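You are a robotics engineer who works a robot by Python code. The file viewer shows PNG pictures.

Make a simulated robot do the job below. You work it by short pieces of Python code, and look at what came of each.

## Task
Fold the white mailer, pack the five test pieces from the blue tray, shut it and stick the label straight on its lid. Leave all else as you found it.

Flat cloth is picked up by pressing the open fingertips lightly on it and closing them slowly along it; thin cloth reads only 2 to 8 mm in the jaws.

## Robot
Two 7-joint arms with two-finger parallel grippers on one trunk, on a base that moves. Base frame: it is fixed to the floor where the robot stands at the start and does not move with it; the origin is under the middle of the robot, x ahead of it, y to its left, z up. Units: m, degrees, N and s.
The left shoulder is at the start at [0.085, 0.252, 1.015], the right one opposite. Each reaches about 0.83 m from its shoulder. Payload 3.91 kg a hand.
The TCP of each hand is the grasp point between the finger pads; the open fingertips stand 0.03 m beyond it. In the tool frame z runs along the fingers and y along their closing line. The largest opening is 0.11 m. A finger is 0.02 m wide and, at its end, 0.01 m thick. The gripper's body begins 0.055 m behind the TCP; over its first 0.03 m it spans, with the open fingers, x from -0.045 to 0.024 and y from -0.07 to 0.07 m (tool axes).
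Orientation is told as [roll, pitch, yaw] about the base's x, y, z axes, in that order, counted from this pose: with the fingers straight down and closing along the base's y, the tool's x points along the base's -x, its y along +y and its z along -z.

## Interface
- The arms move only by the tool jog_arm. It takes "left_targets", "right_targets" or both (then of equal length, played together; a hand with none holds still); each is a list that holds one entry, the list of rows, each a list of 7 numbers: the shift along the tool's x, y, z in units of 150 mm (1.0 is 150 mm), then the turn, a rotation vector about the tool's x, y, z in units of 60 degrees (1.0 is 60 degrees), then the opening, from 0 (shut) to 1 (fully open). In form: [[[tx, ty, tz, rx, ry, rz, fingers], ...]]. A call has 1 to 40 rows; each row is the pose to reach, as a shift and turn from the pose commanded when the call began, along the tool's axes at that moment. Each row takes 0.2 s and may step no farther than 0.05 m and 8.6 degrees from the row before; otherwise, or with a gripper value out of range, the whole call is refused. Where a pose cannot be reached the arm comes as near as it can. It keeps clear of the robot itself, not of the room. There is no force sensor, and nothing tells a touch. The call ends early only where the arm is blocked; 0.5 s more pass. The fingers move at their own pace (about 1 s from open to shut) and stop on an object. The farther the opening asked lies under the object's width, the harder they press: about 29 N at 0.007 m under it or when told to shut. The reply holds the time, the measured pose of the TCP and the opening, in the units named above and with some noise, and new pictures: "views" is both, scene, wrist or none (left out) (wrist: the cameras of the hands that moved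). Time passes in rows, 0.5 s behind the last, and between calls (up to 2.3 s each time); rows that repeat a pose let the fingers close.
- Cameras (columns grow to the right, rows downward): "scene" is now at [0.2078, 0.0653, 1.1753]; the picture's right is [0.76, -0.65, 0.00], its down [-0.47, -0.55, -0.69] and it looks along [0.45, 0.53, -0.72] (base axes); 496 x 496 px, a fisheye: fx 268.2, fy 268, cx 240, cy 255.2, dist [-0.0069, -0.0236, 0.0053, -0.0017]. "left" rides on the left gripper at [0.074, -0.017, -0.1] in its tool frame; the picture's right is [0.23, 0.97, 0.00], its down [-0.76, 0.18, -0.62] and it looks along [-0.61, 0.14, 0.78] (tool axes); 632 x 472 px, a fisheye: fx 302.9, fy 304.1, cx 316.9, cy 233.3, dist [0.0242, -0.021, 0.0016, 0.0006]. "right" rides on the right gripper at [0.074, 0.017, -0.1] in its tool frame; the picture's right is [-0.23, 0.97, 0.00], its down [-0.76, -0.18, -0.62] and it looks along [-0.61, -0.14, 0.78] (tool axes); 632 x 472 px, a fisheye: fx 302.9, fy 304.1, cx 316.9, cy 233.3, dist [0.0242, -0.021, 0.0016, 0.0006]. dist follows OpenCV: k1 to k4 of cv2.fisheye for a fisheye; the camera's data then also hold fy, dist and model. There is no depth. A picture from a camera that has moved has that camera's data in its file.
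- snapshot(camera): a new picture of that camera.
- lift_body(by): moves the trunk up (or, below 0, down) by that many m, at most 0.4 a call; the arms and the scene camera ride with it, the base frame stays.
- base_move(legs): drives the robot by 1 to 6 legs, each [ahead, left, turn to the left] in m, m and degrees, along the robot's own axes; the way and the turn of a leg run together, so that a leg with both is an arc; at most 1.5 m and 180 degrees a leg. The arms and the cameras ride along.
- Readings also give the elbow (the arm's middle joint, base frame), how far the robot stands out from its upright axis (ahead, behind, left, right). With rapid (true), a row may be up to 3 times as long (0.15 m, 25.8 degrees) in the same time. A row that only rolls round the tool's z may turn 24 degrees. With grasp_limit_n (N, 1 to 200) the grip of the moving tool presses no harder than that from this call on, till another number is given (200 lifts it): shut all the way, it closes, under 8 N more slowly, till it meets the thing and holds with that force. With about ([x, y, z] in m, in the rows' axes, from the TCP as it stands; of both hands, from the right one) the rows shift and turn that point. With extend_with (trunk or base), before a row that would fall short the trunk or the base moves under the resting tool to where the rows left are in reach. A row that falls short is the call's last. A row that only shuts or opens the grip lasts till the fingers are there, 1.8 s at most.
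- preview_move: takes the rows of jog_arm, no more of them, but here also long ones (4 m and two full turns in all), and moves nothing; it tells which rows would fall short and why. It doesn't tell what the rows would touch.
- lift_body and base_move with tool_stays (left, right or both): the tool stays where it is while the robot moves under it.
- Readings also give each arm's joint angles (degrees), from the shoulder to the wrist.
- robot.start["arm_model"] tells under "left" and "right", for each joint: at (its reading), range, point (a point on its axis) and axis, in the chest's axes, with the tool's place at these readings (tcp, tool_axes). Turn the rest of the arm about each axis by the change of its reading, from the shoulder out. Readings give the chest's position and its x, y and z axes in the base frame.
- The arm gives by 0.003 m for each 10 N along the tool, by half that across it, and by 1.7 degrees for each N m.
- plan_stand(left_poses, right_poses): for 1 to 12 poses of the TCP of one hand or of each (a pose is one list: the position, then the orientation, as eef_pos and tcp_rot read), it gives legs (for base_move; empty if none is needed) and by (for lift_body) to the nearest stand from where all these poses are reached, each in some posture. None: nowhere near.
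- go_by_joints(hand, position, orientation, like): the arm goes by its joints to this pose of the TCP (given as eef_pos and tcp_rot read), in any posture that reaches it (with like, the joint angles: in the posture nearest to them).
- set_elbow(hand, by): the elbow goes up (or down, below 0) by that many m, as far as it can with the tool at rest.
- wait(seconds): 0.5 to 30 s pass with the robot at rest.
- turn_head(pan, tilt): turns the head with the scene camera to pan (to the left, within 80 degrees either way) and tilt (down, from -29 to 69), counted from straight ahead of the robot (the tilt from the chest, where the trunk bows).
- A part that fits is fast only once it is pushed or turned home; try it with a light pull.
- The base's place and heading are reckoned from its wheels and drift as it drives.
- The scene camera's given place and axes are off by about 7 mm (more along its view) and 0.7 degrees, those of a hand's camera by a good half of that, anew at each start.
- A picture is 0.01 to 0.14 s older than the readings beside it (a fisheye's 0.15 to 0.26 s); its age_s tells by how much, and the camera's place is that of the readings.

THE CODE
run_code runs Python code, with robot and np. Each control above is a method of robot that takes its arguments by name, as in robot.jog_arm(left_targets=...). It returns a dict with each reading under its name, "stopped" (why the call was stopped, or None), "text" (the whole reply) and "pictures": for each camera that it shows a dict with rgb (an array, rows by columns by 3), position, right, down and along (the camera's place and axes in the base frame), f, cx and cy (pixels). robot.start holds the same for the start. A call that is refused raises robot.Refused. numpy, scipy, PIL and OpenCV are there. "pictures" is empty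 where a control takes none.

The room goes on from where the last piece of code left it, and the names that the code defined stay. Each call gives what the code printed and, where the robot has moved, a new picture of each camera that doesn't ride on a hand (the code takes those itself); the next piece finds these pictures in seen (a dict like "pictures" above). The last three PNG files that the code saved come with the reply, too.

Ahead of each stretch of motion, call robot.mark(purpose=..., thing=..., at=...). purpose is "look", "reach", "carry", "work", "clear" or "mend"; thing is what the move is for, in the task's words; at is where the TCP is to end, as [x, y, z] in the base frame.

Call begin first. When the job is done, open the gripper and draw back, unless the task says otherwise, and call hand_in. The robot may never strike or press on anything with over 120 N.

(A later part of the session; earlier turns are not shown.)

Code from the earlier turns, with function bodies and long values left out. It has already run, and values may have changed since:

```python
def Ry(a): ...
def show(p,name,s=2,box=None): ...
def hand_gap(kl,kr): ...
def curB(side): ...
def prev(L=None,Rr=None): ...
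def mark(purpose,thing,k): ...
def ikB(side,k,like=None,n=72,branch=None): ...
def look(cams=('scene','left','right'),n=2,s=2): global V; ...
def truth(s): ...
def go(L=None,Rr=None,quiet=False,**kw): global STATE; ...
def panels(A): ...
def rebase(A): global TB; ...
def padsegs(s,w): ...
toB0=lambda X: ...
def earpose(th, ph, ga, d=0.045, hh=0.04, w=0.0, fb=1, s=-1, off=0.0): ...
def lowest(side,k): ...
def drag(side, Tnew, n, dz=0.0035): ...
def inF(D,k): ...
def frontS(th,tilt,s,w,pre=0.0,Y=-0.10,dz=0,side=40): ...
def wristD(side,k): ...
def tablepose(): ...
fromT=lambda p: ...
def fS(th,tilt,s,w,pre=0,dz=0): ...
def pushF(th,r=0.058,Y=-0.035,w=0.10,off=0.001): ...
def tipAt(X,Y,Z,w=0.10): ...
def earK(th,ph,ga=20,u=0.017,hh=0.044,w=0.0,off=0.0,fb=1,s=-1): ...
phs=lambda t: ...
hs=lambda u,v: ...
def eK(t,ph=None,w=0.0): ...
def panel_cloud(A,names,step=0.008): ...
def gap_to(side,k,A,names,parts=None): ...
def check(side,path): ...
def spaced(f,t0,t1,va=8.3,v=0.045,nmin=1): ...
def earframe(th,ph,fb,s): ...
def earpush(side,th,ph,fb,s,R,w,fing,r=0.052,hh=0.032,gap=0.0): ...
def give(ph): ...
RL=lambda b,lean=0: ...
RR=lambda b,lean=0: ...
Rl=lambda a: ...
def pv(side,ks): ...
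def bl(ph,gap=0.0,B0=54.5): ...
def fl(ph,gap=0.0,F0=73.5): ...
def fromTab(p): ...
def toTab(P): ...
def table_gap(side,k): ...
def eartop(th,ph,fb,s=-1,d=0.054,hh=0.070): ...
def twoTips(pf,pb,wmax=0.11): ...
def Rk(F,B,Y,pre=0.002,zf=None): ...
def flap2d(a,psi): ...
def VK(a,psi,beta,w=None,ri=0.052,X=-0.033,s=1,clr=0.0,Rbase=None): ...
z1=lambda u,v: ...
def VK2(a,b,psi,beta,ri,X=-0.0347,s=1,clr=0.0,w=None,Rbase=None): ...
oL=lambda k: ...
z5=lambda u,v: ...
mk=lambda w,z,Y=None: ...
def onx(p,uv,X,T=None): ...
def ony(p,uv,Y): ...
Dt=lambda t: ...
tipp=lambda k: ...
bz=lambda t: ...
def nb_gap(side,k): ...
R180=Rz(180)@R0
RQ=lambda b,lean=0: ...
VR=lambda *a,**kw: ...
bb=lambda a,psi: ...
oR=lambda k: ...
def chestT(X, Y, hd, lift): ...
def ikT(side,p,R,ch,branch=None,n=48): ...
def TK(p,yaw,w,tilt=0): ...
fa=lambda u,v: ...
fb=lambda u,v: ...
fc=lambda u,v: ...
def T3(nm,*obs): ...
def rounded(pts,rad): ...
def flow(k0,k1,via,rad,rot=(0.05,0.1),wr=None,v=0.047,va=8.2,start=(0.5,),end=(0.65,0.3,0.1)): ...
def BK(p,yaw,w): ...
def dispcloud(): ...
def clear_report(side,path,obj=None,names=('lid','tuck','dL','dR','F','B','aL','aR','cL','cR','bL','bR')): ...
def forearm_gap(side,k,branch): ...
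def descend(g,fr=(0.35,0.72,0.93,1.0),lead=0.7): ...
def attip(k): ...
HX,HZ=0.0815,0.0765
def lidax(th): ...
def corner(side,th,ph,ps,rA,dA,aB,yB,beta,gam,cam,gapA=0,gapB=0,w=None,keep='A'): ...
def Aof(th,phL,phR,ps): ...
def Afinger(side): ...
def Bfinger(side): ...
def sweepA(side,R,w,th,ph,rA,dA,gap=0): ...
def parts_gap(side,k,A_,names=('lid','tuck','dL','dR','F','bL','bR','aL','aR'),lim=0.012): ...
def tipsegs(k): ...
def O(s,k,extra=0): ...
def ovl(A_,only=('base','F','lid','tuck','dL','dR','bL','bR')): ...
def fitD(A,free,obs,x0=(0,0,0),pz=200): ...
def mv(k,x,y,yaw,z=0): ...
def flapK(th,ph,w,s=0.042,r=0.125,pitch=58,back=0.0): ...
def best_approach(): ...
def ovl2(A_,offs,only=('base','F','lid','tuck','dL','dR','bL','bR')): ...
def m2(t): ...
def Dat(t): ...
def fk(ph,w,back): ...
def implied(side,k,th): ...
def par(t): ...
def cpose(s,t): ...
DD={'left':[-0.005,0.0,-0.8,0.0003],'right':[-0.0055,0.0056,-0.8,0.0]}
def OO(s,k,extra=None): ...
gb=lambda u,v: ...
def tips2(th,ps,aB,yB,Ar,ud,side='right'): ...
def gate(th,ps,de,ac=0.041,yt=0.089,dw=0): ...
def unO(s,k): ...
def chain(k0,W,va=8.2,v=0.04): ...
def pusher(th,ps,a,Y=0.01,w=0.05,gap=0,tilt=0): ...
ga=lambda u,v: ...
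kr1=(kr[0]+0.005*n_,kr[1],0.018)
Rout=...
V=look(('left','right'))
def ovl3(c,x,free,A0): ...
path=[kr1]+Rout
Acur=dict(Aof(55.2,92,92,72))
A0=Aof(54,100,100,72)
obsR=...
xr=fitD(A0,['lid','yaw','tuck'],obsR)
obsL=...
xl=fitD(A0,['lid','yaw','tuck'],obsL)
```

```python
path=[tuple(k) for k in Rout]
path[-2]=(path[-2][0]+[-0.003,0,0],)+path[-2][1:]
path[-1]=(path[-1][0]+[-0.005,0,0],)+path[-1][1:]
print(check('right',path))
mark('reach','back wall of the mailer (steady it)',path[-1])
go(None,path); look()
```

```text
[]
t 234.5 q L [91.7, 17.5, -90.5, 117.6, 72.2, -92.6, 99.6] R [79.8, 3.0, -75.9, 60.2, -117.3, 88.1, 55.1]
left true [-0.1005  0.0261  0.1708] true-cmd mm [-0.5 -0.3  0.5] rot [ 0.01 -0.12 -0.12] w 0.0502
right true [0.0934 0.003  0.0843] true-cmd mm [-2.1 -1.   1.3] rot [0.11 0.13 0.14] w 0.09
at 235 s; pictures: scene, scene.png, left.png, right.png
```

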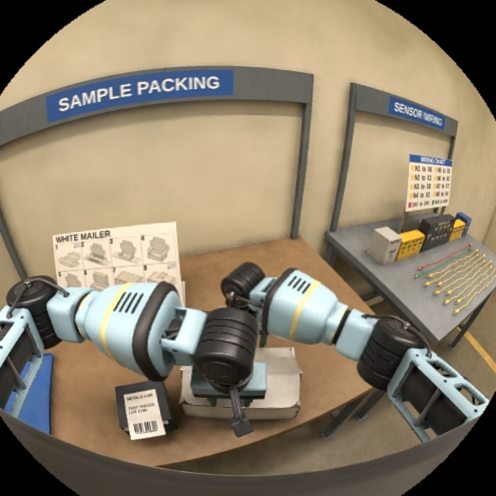

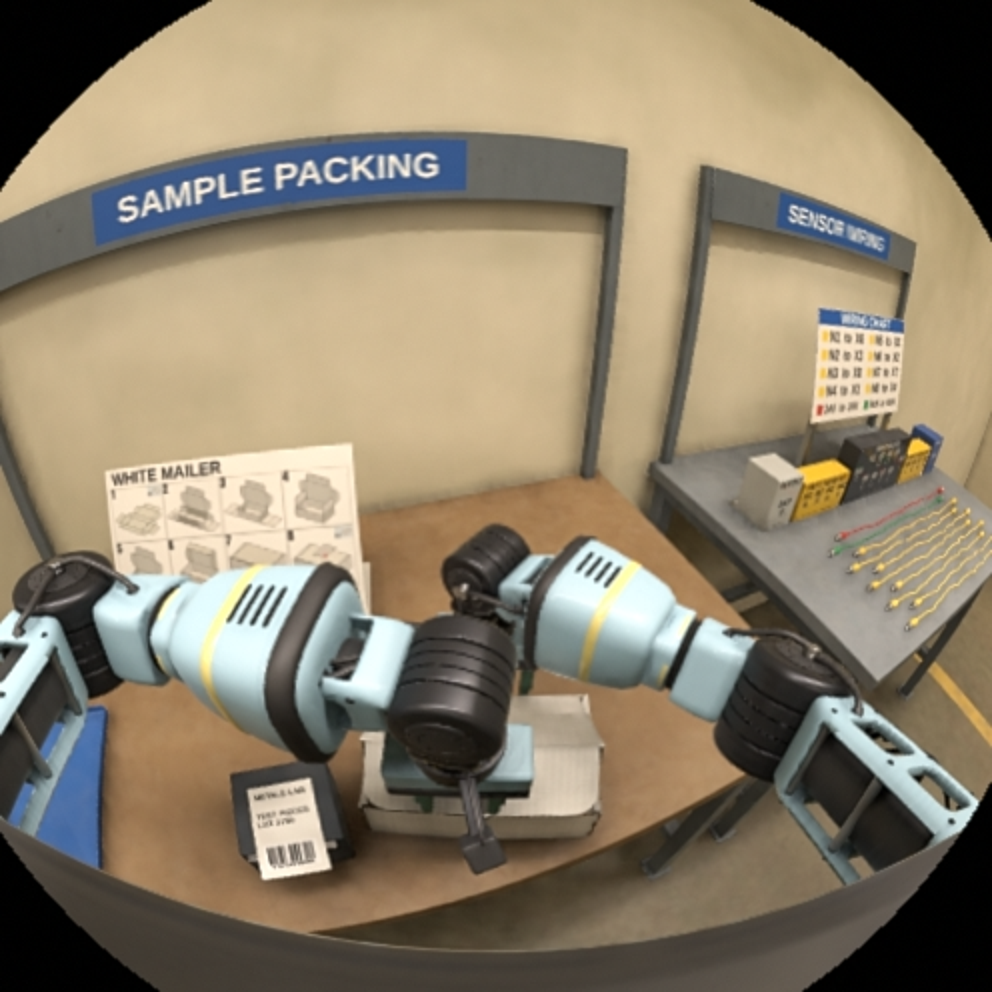

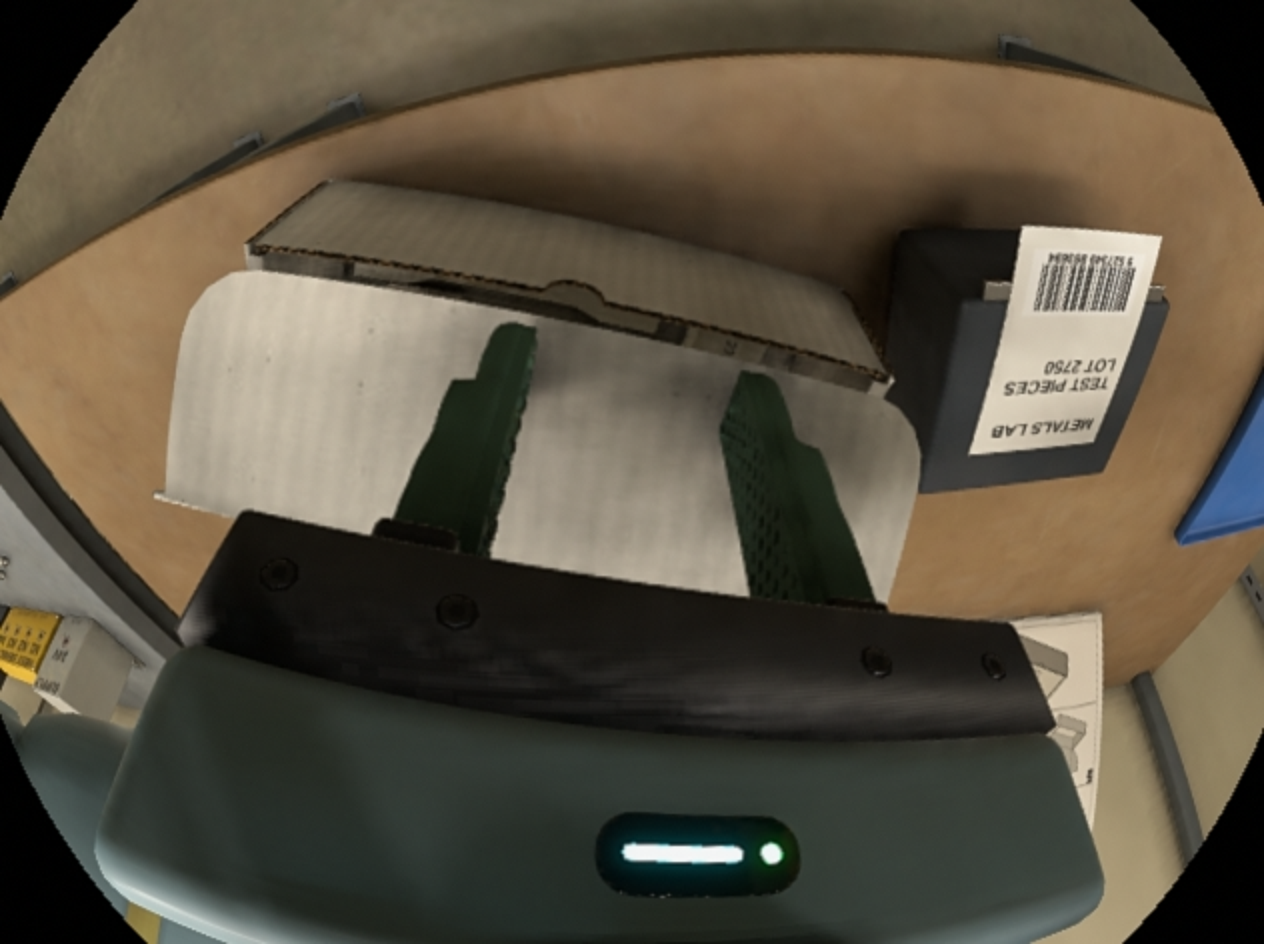

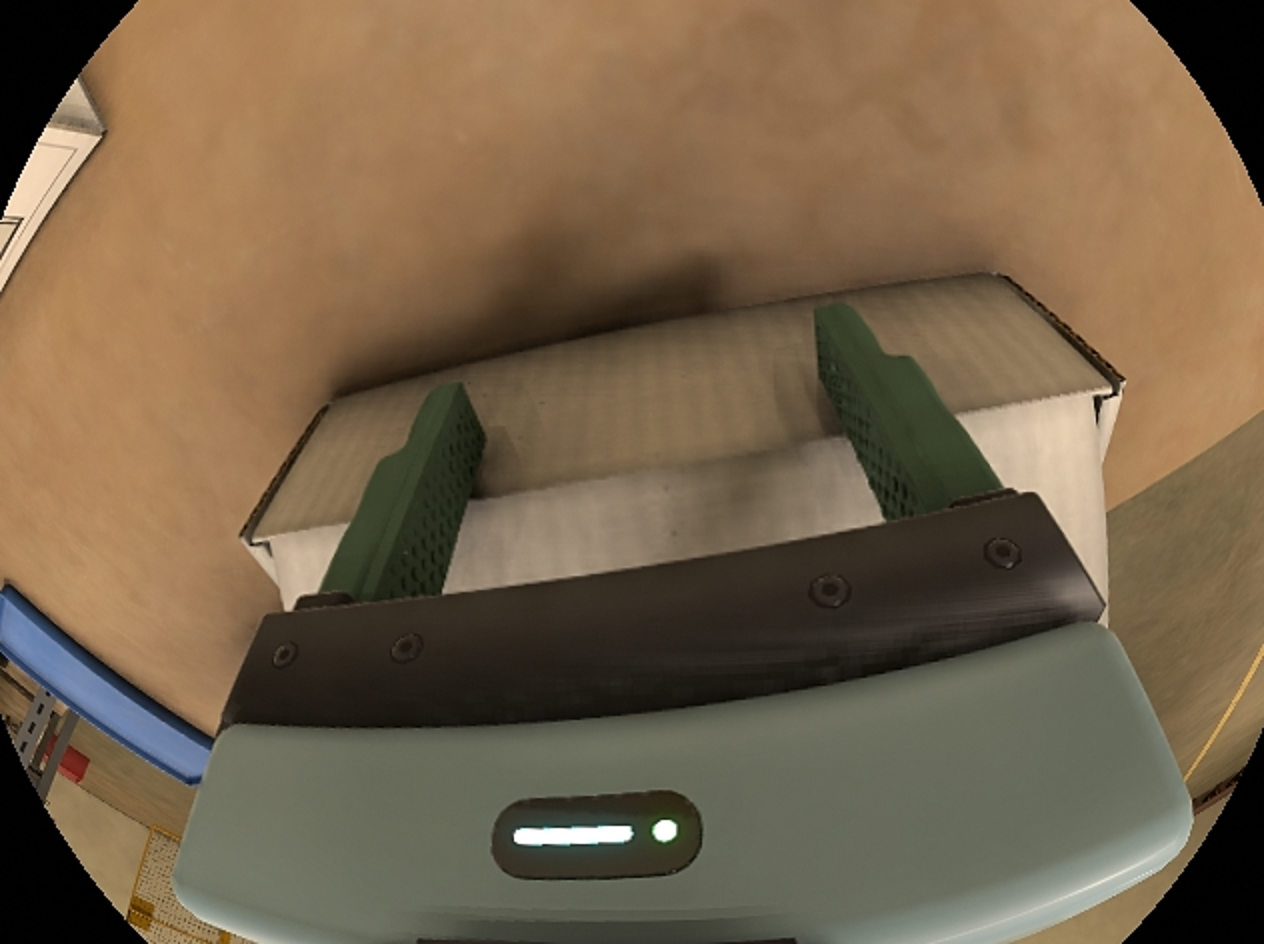

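```python
obsR=[(V['right'],'B',(0.157,-0.1253,0.0),(1113/2,387/2)),(V['right'],'B',(0.157,0.1253,0.0),(252/2,538/2)),(V['right'],'B',(0.0815,-0.1253,0.0),(998/2,274/2)),(V['right'],'B',(0.0815,0.1253,0.0),(333/2,400/2))]
xr=fitD(A0,['yaw','B'],obsR)
DD['left']=[-0.0008,0.0055,-1.2,0.002]
kt=unO('left',truth('left')); print(kt[0])
from scipy.optimize import least_squares
for th in (54,55):
    s=least_squares(lambda x:(pusher(th,x[0],x[1],Y=0.02,tilt=5)[0]-kt[0])[[0,2]]*1000,[72,0.048]); print(th,s.x)
def tip(th,ps,a=0.069):
    er,ed=lidax(th); return np.array([HX,0,HZ])+er*0.158+a*(er*np.cos(np.radians(ps))+ed*np.sin(np.radians(ps)))
for th,ps in [(55,74),(55,90),(56,100),(58,104),(60,104),(62,104),(63,104),(64,104),(65,104),(66,102),(68,100),(70,98),(72,97)]:
    k=pusher(th,ps,0.048,Y=0.02,tilt=5); print(th,ps,'tip',np.round(tip(th,ps)[[0,2]],4),'contact',np.round(tip(th,ps,0.048)[[0,2]],4),'crease',np.round(tip(th,ps,0)[[0,2]],4),parts_gap('left',k,Aof(th,92,92,ps),names=('lid','tuck','F')))
```

```text
offset mm [-1.8  3.9  0.6] {'yaw': -1.5, 'B': 90.8} res [ 1.8  0.7 -0.5  0.1 -2.6 -0.4  1.3 -0.4]
[-0.1001  0.0185  0.1688]
54 [72.7914  0.0507]
55 [70.7917  0.0481]
55 74 tip [-0.1015  0.1237] contact [-0.0852  0.1369] crease [-0.0479  0.1671] ['f+tip/tuck:2', 'f-tip/tuck:2']
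55 90 tip [-0.0875  0.1106] contact [-0.0755  0.1278] crease [-0.0479  0.1671] ['f+tip/tuck:2', 'f-tip/tuck:2']
56 100 tip [-0.0776  0.1018] contact [-0.069  0.121] crease [-0.0495  0.1649] ['f+tip/tuck:2', 'f-tip/tuck:2']
58 104 tip [-0.0738  0.0946] contact [-0.0673  0.1146] crease [-0.0525  0.1602] ['f+tip/tuck:2', 'f+/tuck:11', 'f-tip/tuck:2', 'f-/tuck:11']
60 104 tip [-0.0744  0.0892] contact [-0.0686  0.1094] crease [-0.0553  0.1555] ['f+tip/tuck:2', 'f+/tuck:10', 'f-tip/tuck:2', 'f-/tuck:10']
62 104 tip [-0.0747  0.0837] contact [-0.0696  0.1041] crease [-0.058   0.1507] ['f+tip/tuck:2', 'f+/tuck:9', 'f-tip/tuck:2', 'f-/tuck:9']
63 104 tip [-0.0748  0.081 ] contact [-0.0701  0.1015] crease [-0.0593  0.1482] ['f+tip/tuck:2', 'f+/tuck:8', 'f-tip/tuck:2', 'f-/tuck:8']
64 104 tip [-0.0749  0.0783] contact [-0.0705  0.0988] crease [-0.0605  0.1458] ['f+tip/tuck:2', 'f+/tuck:8', 'f-tip/tuck:2', 'f-/tuck:8']
65 104 tip [-0.0749  0.0755] contact [-0.0709  0.0962] crease [-0.0617  0.1433] ['f+tip/tuck:2', 'f+/tuck:8', 'f-tip/tuck:2', 'f-/tuck:8']
66 102 tip [-0.0772  0.0733] contact [-0.0728  0.0938] crease [-0.0628  0.1408] ['f+tip/tuck:2', 'f+/tuck:8', 'f-tip/tuck:2', 'f-/tuck:8']
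68 100 tip [-0.0793  0.0682] contact [-0.075   0.0887] crease [-0.065   0.1357] ['f+tip/tuck:2', 'f+/tuck:8', 'f-tip/tuck:2', 'f-/tuck:8']
70 98 tip [-0.0813  0.063 ] contact [-0.077   0.0836] crease [-0.067   0.1305] ['f+tip/tuck:2', 'f+/tuck:8', 'f-tip/tuck:2', 'f-/tuck:8', 'f+tip/F:7', 'f-tip/F:7']
72 97 tip [-0.0819  0.0576] contact [-0.0779  0.0782] crease [-0.0688  0.1253] ['f+tip/tuck:2', 'f+/tuck:8', 'f-tip/tuck:2', 'f-/tuck:8', 'f+tip/F:4', 'f-tip/F:4']
at 235 s; pictures: none, as the robot has not moved
```

```python
DD['left']=[0.001,0.0055,-1.2,0.002]
seq=[(55.2,78),(55.5,86),(56.2,94),(57.2,100),(58,103),(58.2,103.5)]
L=[OO('left',pusher(th,ps,0.048,Y=0.02,tilt=5)) for th,ps in seq]
print(check('left',L),curB('left')[0],[np.round(k[0],4) for k in L]); prev(L,None)
mark('work','tuck flap of the lid',L[-1])
go(L,None); look()
```

```text
[] [-0.1     0.0265  0.1703] [array([-0.0951,  0.0275,  0.1656]), array([-0.0905,  0.0274,  0.1601]), array([-0.0857,  0.0273,  0.1543]), array([-0.082 ,  0.0272,  0.1492]), array([-0.0802,  0.0272,  0.1462]), array([-0.0799,  0.0272,  0.1455])]
rows 6 min hand gap 0.094 at 5
every row is in reach
t 236.0 q L [89.8, 17.9, -92.1, 113.1, 69.7, -89.9, 94.8] R [79.8, 3.0, -75.9, 60.3, -117.3, 88.1, 55.2]
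left true [-0.0801  0.028   0.1469] true-cmd mm [-0.2  0.8  1.4] rot [ 0.12  0.2  -0.04] w 0.0502
right true [0.0935 0.0028 0.0844] true-cmd mm [-2.  -1.2  1.4] rot [0.1  0.09 0.05] w 0.09
at 236 s; pictures: scene, scene.png, left.png, right.png
```

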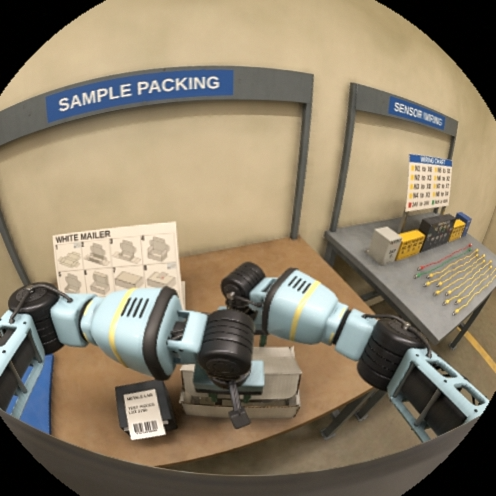

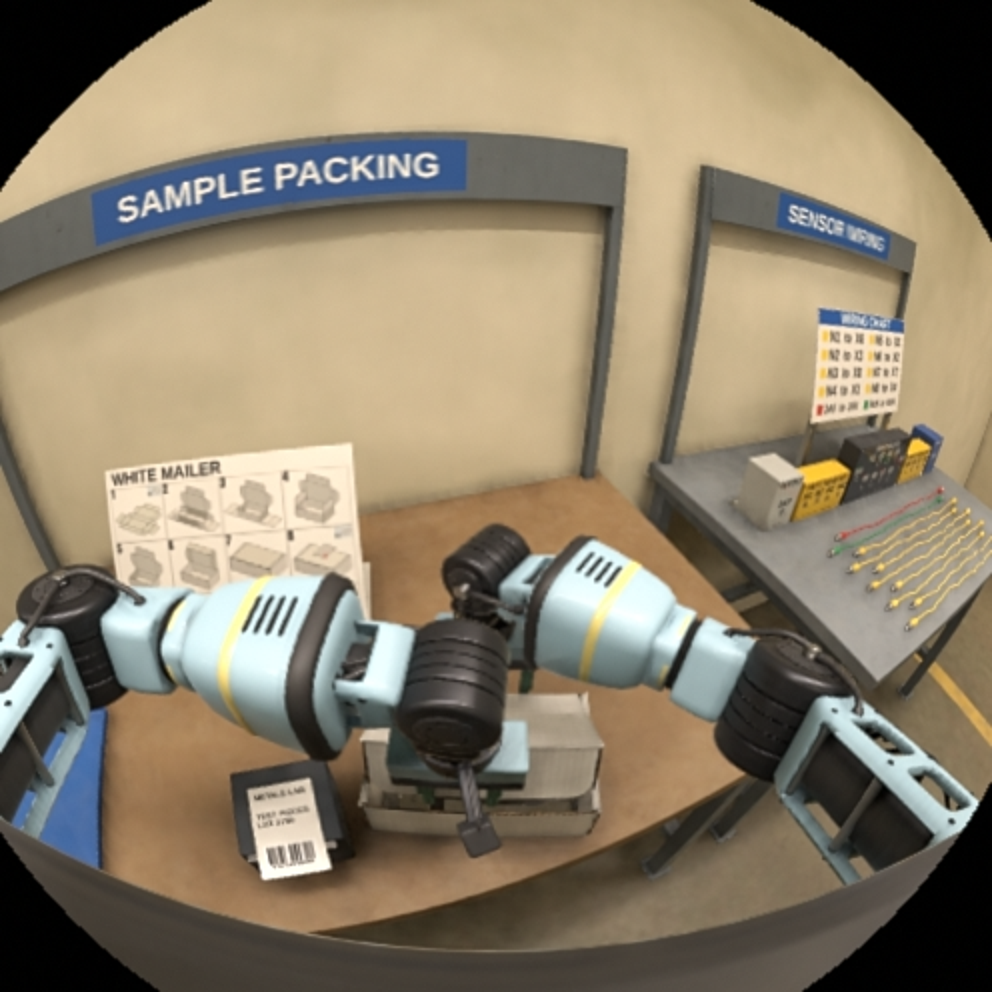

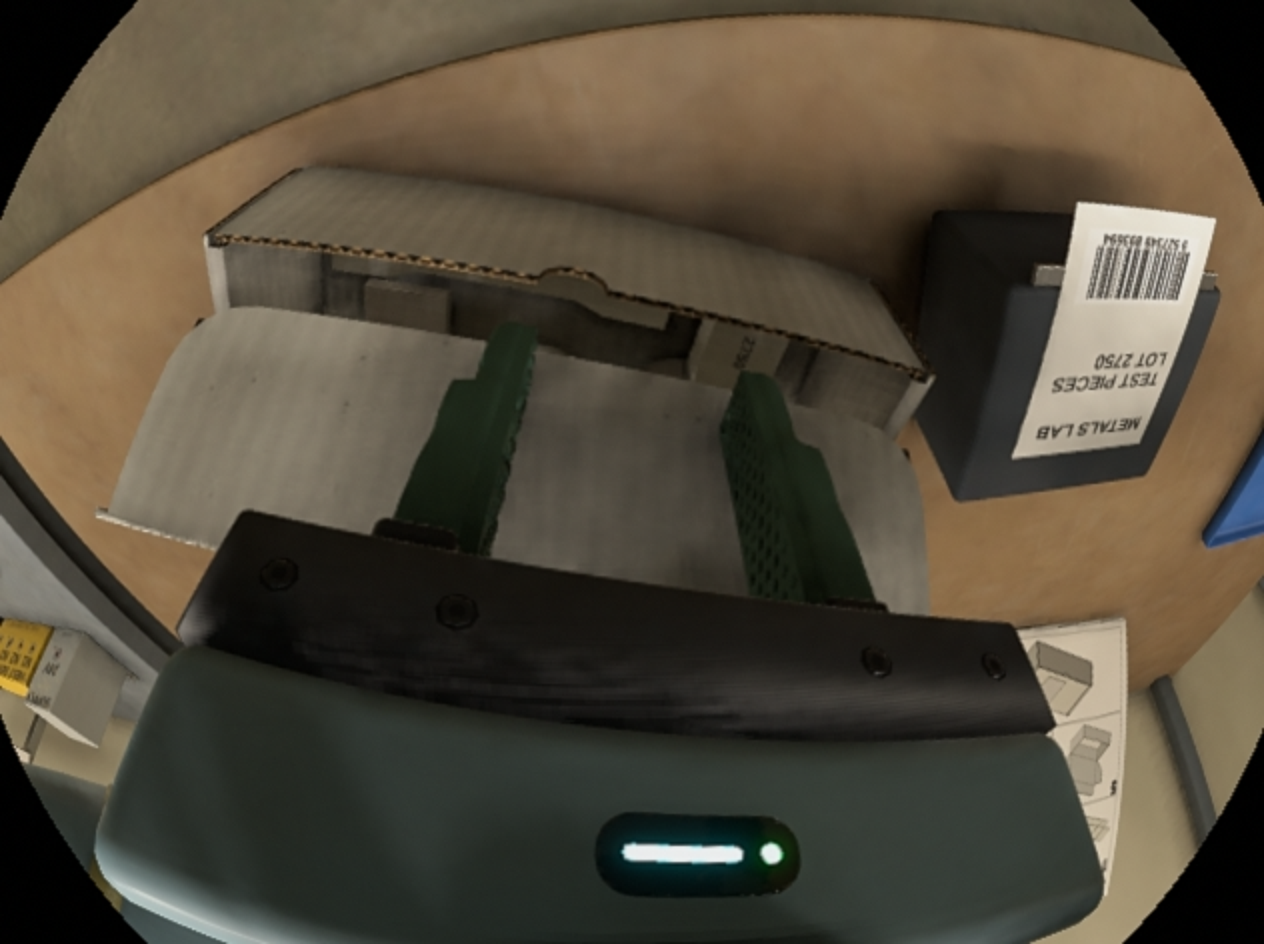

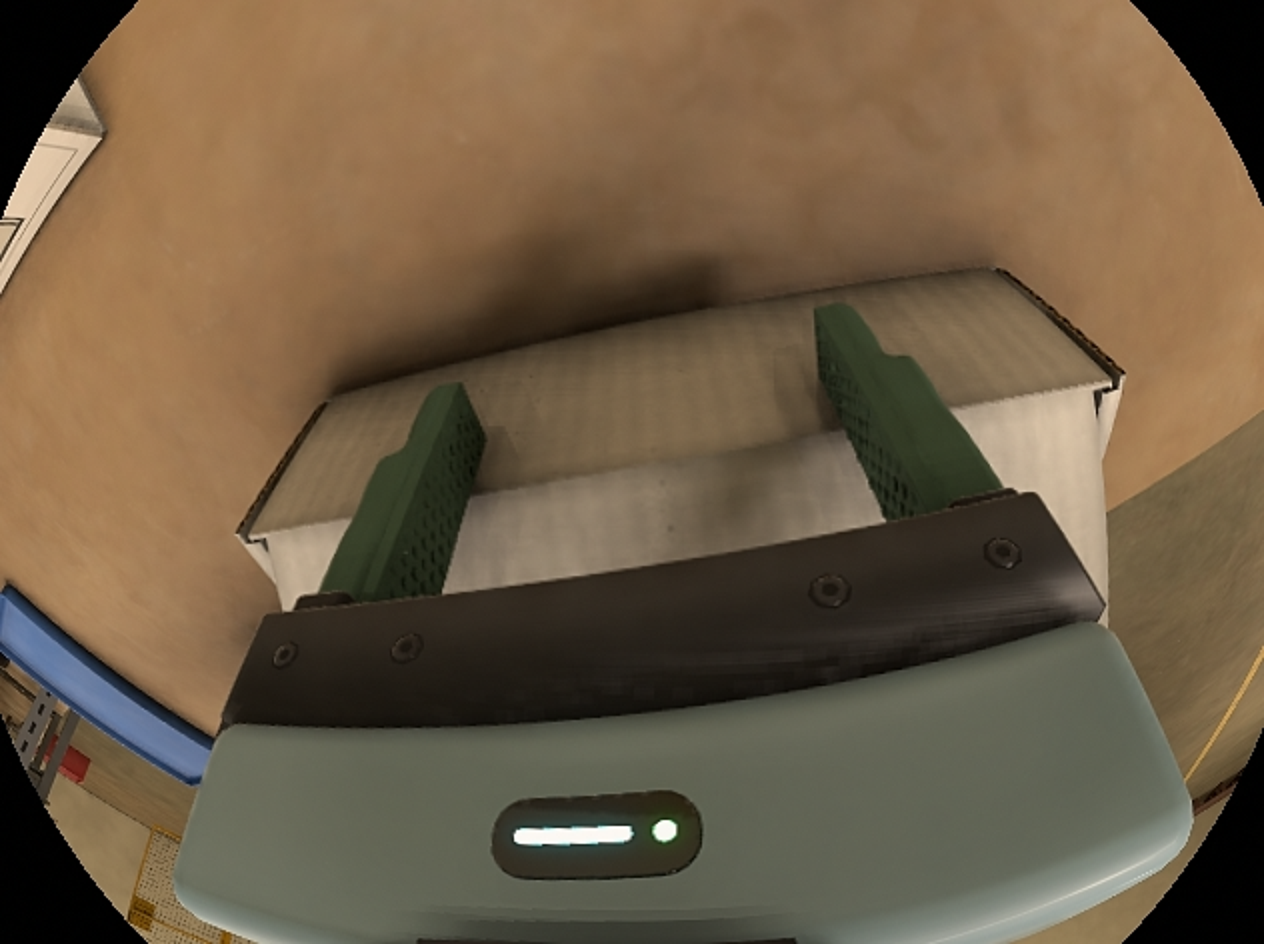

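```python
A0=Aof(56,100,100,102)
obsL=[(V['left'],'F',(-0.1567,-0.1253),(211/2,237/2)),(V['left'],'F',(-0.1567,0.1253),(927/2,373/2)),(V['left'],'F',(-0.1462,0),(572/2,270/2)),(V['left'],'base',(-0.0815,-0.128,0),(297/2,170/2)),(V['left'],'base',(-0.0815,0.128,0),(873/2,283/2)),(V['left'],'lid',(0.315,-0.118),(97/2,514/2)),(V['left'],'tuck',(0.384,-0.098),(232/2,308/2)),(V['left'],'tuck',(0.384,0.098),(880/2,428/2))]
xl=fitD(A0,['lid','yaw','tuck'],obsL)
ovl3('left',xl,['lid','yaw','tuck'],A0)
obsR=[(V['right'],'B',(0.157,-0.1253,0.0),(1112/2,380/2)),(V['right'],'B',(0.157,0.1253,0.0),(249/2,535/2)),(V['right'],'B',(0.0815,-0.1253,0.0),(996/2,268/2)),(V['right'],'B',(0.0815,0.1253,0.0),(330/2,397/2))]
xr=fitD(A0,['yaw','B'],obsR)
kt=unO('left',truth('left')); print(kt[0])
for th in (54,55,56,57):
    s=least_squares(lambda x:(pusher(th,x[0],x[1],Y=0.02,tilt=5)[0]-kt[0])[[0,2]]*1000,[72,0.048]); print(th,s.x)
show(V['scene'],'scene.png',6,(170,320,320,440))
```

```text
offset mm [3.3 6.8 3.4] {'lid': 55.3, 'yaw': -1.1, 'tuck': 101.4} res [-1.   0.5  0.3  0.6  1.1  1.2  2.4 -1.  -1.3 -1.5 -1.3  1.4  0.7 -0.6 -1.2 -1.1]
offset mm [0.2 4.3 0.3] {'yaw': -1.4, 'B': 91.1} res [ 1.7  0.7 -0.6  0.1 -2.6 -0.5  1.4 -0.3]
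[-0.0816  0.0208  0.1449]
54 [104.0045   0.0581]
55 [103.6704   0.0554]
56 [103.3534   0.0527]
57 [103.0561   0.05  ]
at 236 s; pictures: left.png, scene.png
```

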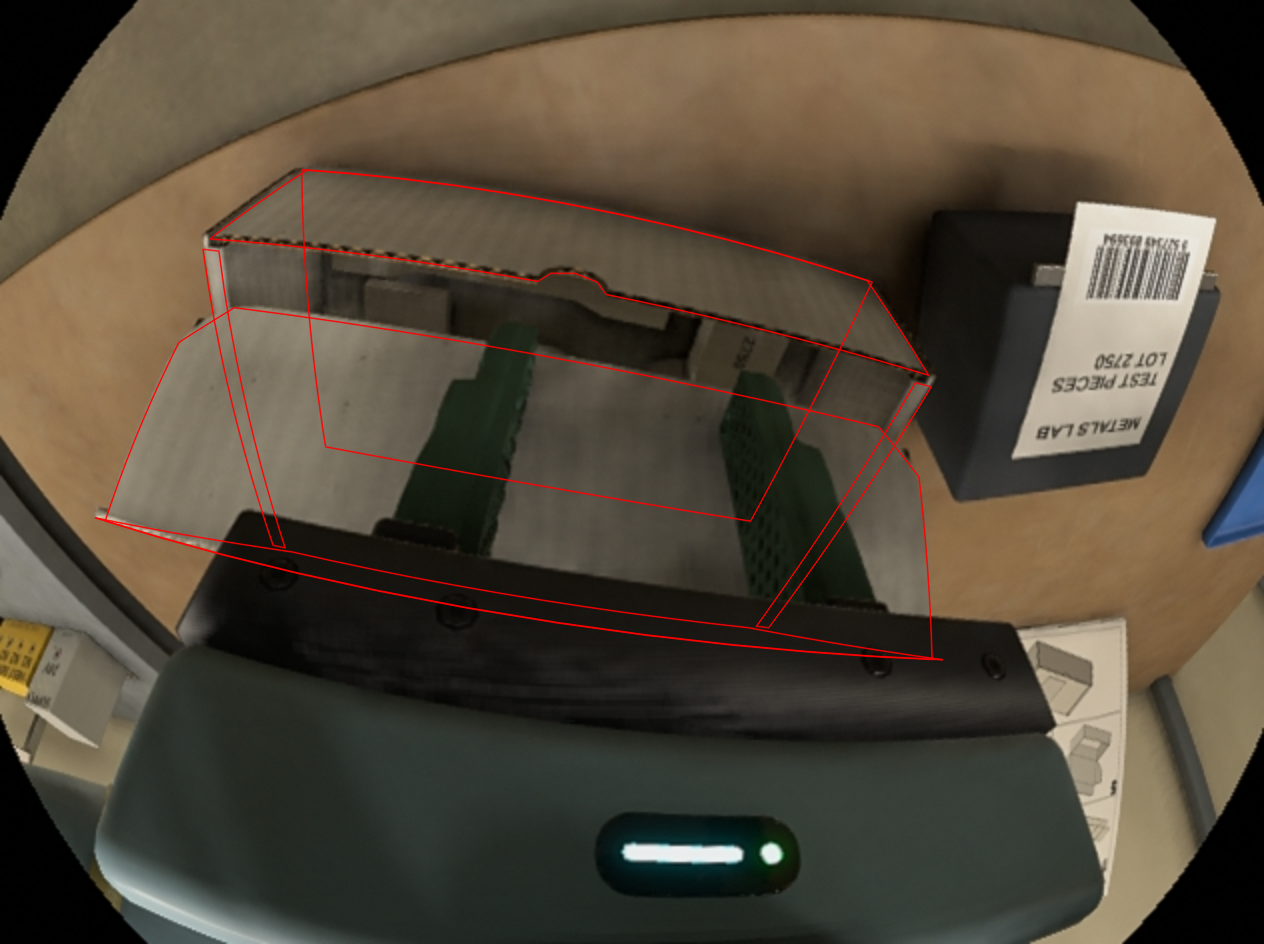

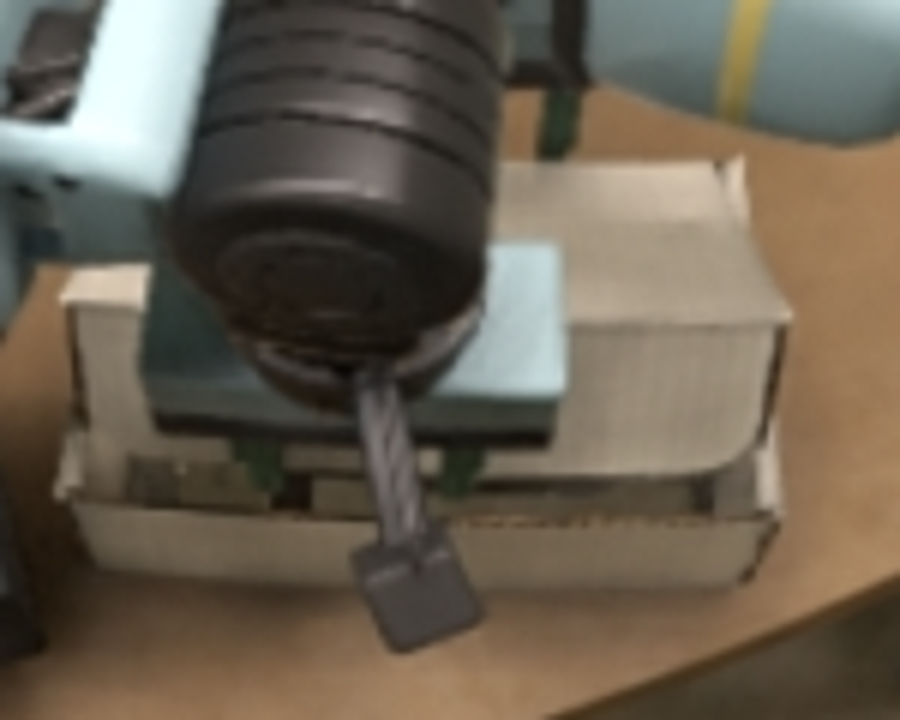

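```python
def lidpress(th,r,tilt=0,gap=0,w=0.09,Y=0.0):
    er,ed=lidax(th); H=np.array([HX,0,HZ]); R=Ry(tilt)@R180
    P=H+er*r-ed*(0.001+gap)+[0,Y,0]
    e=[R@np.array([x,0,0.03]) for x in(-0.01,0.01)]; d=max(v@ed for v in e)
    c=R@np.array([0,0,0.03])
    return (P-c-ed*(d-c@ed),R,w)
print(Ry(10)@R180)
DD['right']=[0.0012,0.0045,-1.3,0.0005]; DD['left']=[0.0025,0.006,-1.2,0.0025]
for r_,tl in[(0.07,0),(0.075,5),(0.085,10),(0.09,15),(0.1,20)]:
    o=[]
    for th,ps,a in[(55.3,103,0.055),(62,105,0.048),(69,101,0.042)]:
        kr=OO('right',lidpress(th,r_,tl)); kl=OO('left',pusher(th,ps,a,Y=0.02,tilt=5)); o.append((round(hand_gap(kl,kr),3),round(float(wristD('right',kr)),3)))
    print(r_,tl,o,np.round(kr[0],3))
print(wristD('right',curB('right')))
```

```text
[[ 0.9848 -0.     -0.1736]
 [-0.     -1.      0.    ]
 [-0.1736  0.     -0.9848]]
0.07 0 [(np.float64(0.024), 0.513), (np.float64(0.019), 0.509), (np.float64(0.019), 0.507)] [0.019 0.004 0.136]
0.075 5 [(np.float64(0.027), 0.525), (np.float64(0.022), 0.522), (np.float64(0.022), 0.519)] [0.017 0.004 0.137]
0.085 10 [(np.float64(0.027), 0.534), (np.float64(0.021), 0.53), (np.float64(0.021), 0.527)] [0.01  0.004 0.14 ]
0.09 15 [(np.float64(0.031), 0.546), (np.float64(0.025), 0.542), (np.float64(0.024), 0.54)] [0.007 0.004 0.14 ]
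0.1 20 [(np.float64(0.031), 0.555), (np.float64(0.025), 0.55), (np.float64(0.023), 0.548)] [0.    0.005 0.142]
0.5861877144324029
at 236 s; pictures: none, as the robot has not moved
```

```python
k0=curB('right'); k1=OO('right',lidpress(55.3,0.10,20,gap=0.003))
via=[k0[0]+[0.002,0,0.036],k1[0]+[0.010,0,0.014]]
path=flow(k0,k1,via,0.02,rot=(0.02,0.01),v=0.04)
Acur=dict(Aof(55.3,92,92,102)); Acur.update(x=0.002,y=0.005,yaw=-1.3)
for i,k in enumerate(path): print(i,np.round(k[0],4),parts_gap('right',k,Acur,names=('lid','tuck','B')),round(hand_gap(curB('left'),k),3))
print(check('right',path)); prev(None,path+[OO('right',lidpress(th,0.10,20)) for th in(60,70,80,90)])
print(ikB('right',k1,1))
```

```text
Traceback (most recent call last):
  File "code208", line 3, in <module>
    path=flow(k0,k1,via,0.02,rot=(0.02,0.01),v=0.04)
  File "code141", line 10, in flow
    P=rounded([k0[0]]+list(via)+[k1[0]],rad); s=np.r_[0,np.cumsum(np.linalg.norm(np.diff(P,axis=0),axis=1))]; Ls=s[-1]
  File "code141", line 4, in rounded
    a,b,c=pts[i-1],pts[i],pts[i+1]; r1,r2=(rad[i-1] if np.ndim(rad[i-1]) else (rad[i-1],rad[i-1]))
                                                               ~~~^^^^^
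TypeError: 'float' object is not subscriptable
at 236 s; pictures: none, as the robot has not moved
```

```python
path=flow(k0,k1,via,[0.02,0.012],rot=(0.02,0.01),v=0.04)
Acur=dict(Aof(55.3,92,92,102)); Acur.update(x=0.002,y=0.005,yaw=-1.3)
for i,k in enumerate(path): print(i,np.round(k[0],4),parts_gap('right',k,Acur,names=('lid','tuck','B')),round(hand_gap(curB('left'),k),3))
print(check('right',path)); prev(None,path+[OO('right',lidpress(th,0.10,20)) for th in(60,70,80,90)])
print(ikB('right',k1,1))
```

```text
0 [0.0964 0.004  0.1029] ['f+tip/lid:4', 'f-tip/lid:3', 'f+tip/B:3', 'f-tip/B:2'] 0.093
1 [0.0773 0.0041 0.1363] [] 0.08
2 [0.047  0.0041 0.1622] [] 0.059
3 [0.0263 0.0042 0.1771] [] 0.046
4 [0.0168 0.0042 0.1707] ['f+tip/lid:8', 'f-tip/lid:8'] 0.036
5 [0.0145 0.0042 0.1675] ['f+tip/lid:4', 'f-tip/lid:4'] 0.034
[]
rows 10 min hand gap 0.015 at 8
every row is in reach
(18, array([ 91.,   8., -85.,  71., -85.,  97.,  65.]), array([-0.09, -0.26,  0.36]))
at 236 s; pictures: scene
```

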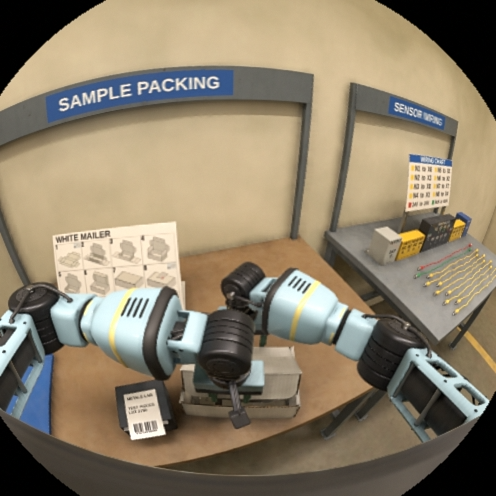

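```python
via=[k0[0]+[0.004,0,0.050],k1[0]+[0.012,0,0.014]]
k1=OO('right',lidpress(55.3,0.10,20,gap=0.002))
path=flow(k0,k1,via,[0.018,0.012],rot=(0.025,0.01),v=0.034,start=(0.75,))
for i,k in enumerate(path): print(i,np.round(k[0],4),parts_gap('right',k,Acur,names=('lid','tuck','B')),round(hand_gap(curB('left'),k),3))
assert not check('right',path)
mark('reach','lid of the mailer',k1)
go(None,path); look()
```

```text
0 [0.0974 0.004  0.1064] ['f+tip/lid:3', 'f-tip/lid:3', 'f+tip/B:4', 'f-tip/B:3'] 0.093
1 [0.0921 0.004  0.1362] [] 0.093
2 [0.0669 0.0041 0.1546] [] 0.074
3 [0.0409 0.0042 0.1719] [] 0.056
4 [0.0224 0.0042 0.1757] [] 0.042
5 [0.0159 0.0042 0.1691] ['f+tip/lid:6', 'f-tip/lid:6'] 0.035
6 [0.0139 0.0042 0.1667] ['f+tip/lid:3', 'f-tip/lid:3'] 0.033
t 237.8 q L [89.6, 17.7, -92.3, 112.7, 69.6, -89.7, 94.6] R [87.8, 7.3, -79.1, 71.7, -90.1, 101.4, 65.6]
left true [-0.0798  0.0265  0.144 ] true-cmd mm [ 0.1 -0.7 -1.5] rot [-0.04  0.08 -0.17] w 0.0502
right true [0.0126 0.0055 0.1692] true-cmd mm [-1.3  1.3  2.6] rot [ 0.22 -0.06 -0.06] w 0.0897
at 238 s; pictures: scene, scene.png, left.png, right.png
```

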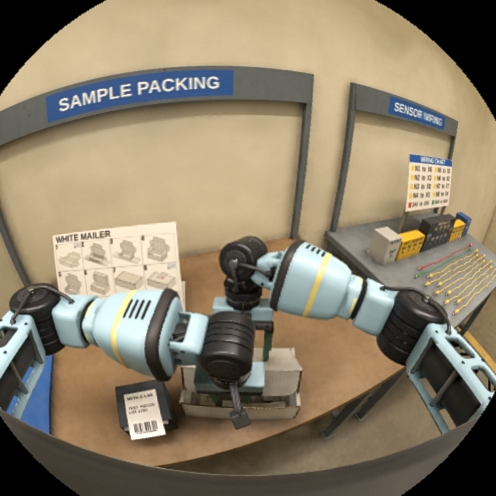

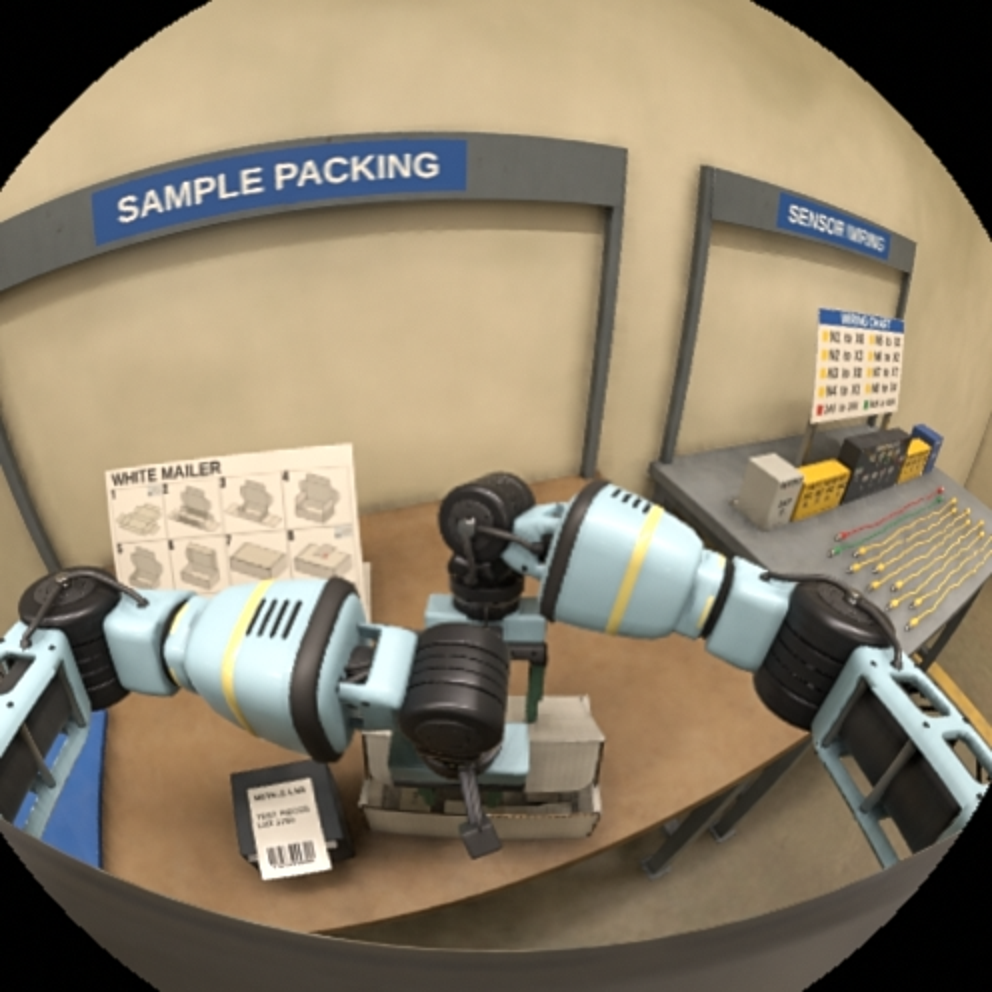

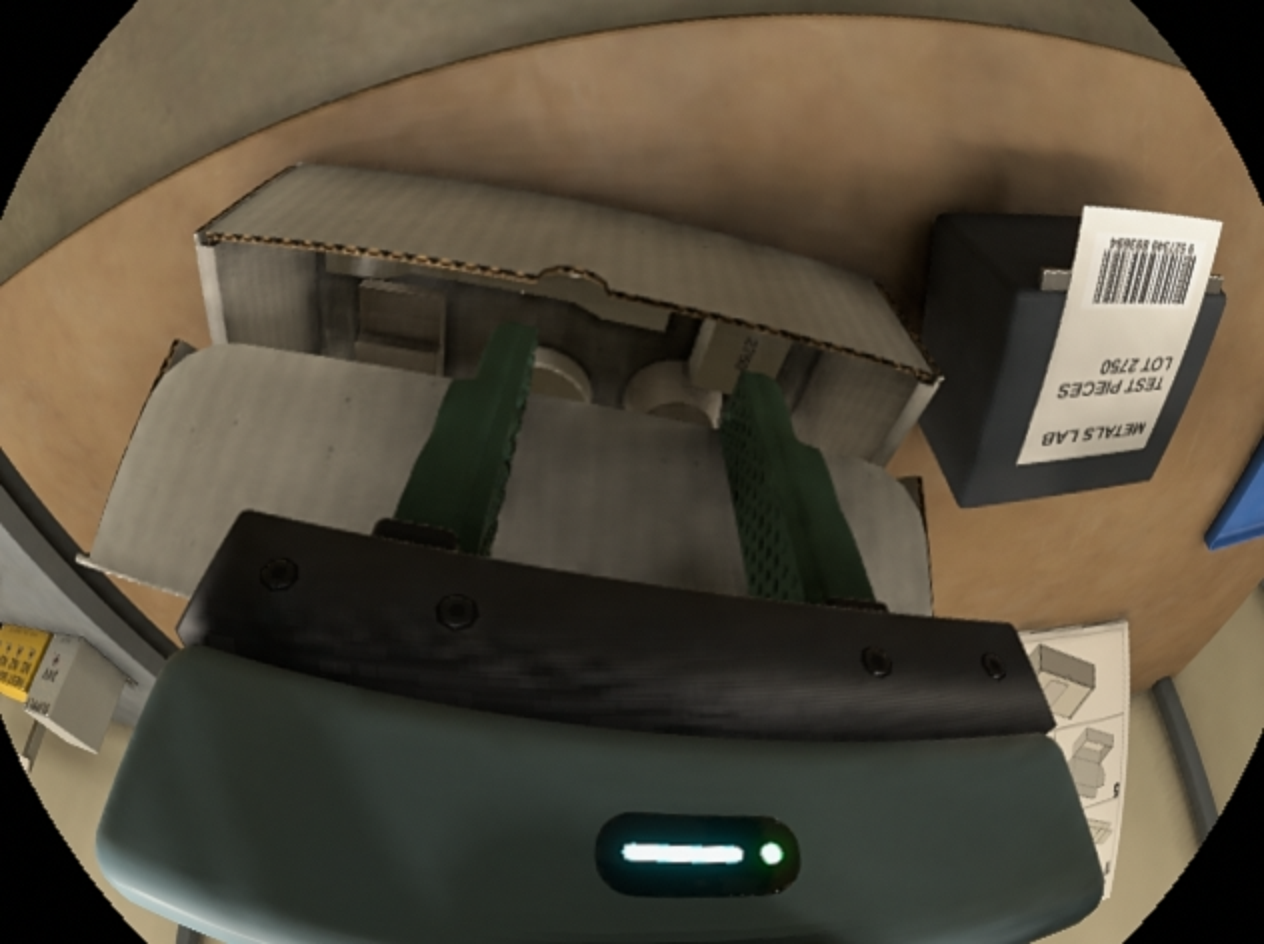

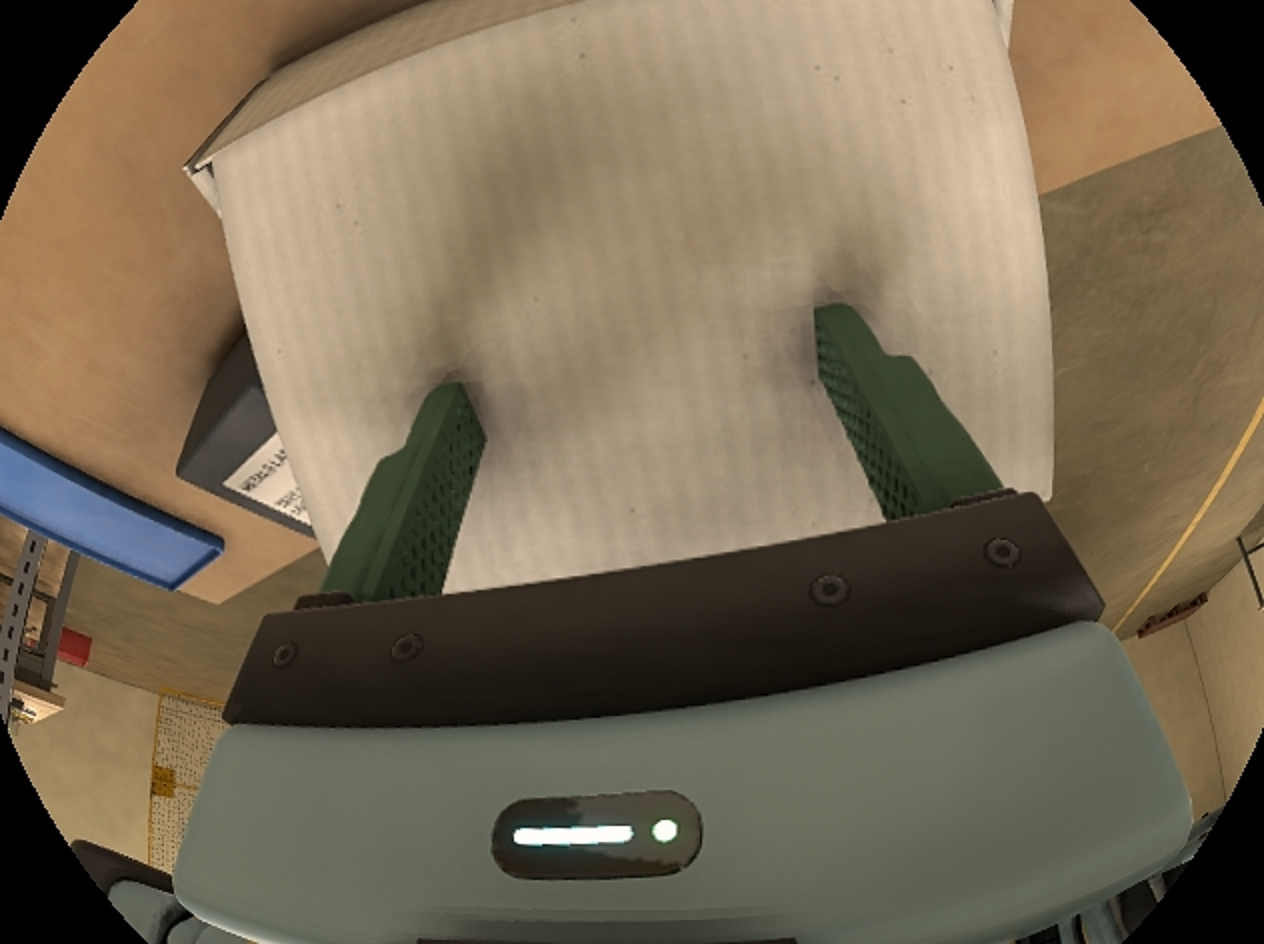

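```python
A0=Aof(52,100,100,104)
obsL=[(V['left'],'F',(-0.1567,-0.1253),(203/2,235/2)),(V['left'],'F',(-0.1567,0.1253),(933/2,374/2)),(V['left'],'F',(-0.1462,0),(572/2,267/2)),(V['left'],'base',(-0.0815,-0.128,0),(296/2,166/2)),(V['left'],'base',(-0.0815,0.128,0),(877/2,283/2)),(V['left'],'lid',(0.315,-0.118),(76/2,559/2)),(V['left'],'tuck',(0.384,-0.098),(212/2,345/2)),(V['left'],'tuck',(0.384,0.098),(882/2,466/2))]
xl=fitD(A0,['lid','yaw','tuck'],obsL)
ovl3('left',xl,['lid','yaw','tuck'],A0)
obsR=[(V['right'],'B',(0.157,0.1253,0.0),(194/2,163/2)),(V['right'],'lid',(0.157,0.118,0.0),(213/2,153/2)),(V['right'],'B',(0.0815,0.1253,0.0),(268/2,76/2)),(V['right'],'lid',(0.315,-0.118,0.0),(1052/2,499/2))]
A1=dict(A0); A1['yaw']=-1.3
xr=fitD(A1,['lid'],obsR); ovl3('right',xr,['lid'],A1)
kt=unO('left',truth('left')); print(kt[0])
for th in (50,51,52,53):
    s=least_squares(lambda x:(pusher(th,x[0],x[1],Y=0.02,tilt=5)[0]-kt[0])[[0,2]]*1000,[72,0.048]); print(th,s.x)
kt=unO('right',truth('right')); s=least_squares(lambda x:(lidpress(x[0],x[1],20)[0]-kt[0])[[0,2]]*1000,[55,0.1]); print(s.x)
```

```text
offset mm [1.  4.2 4.5] {'lid': 51.2, 'yaw': -1.3, 'tuck': 106.0} res [-1.  -0.1  0.6  0.7  0.5  1.4  0.6 -1.  -0.9 -2.   0.3  1.3  0.6 -1.1 -0.9 -0.2]
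offset mm [-7.8 10.6 -9. ] {'lid': 45.9} res [-0.1  0.7 -2.7  2.   2.6  0.3  1.2 -2.1]
[-0.0827  0.0187  0.1415]
50 [105.7562   0.0723]
51 [105.3528   0.0697]
52 [104.9572   0.067 ]
53 [104.5704   0.0643]
[53.5914  0.1027]
at 238 s; pictures: left.png, right.png
```

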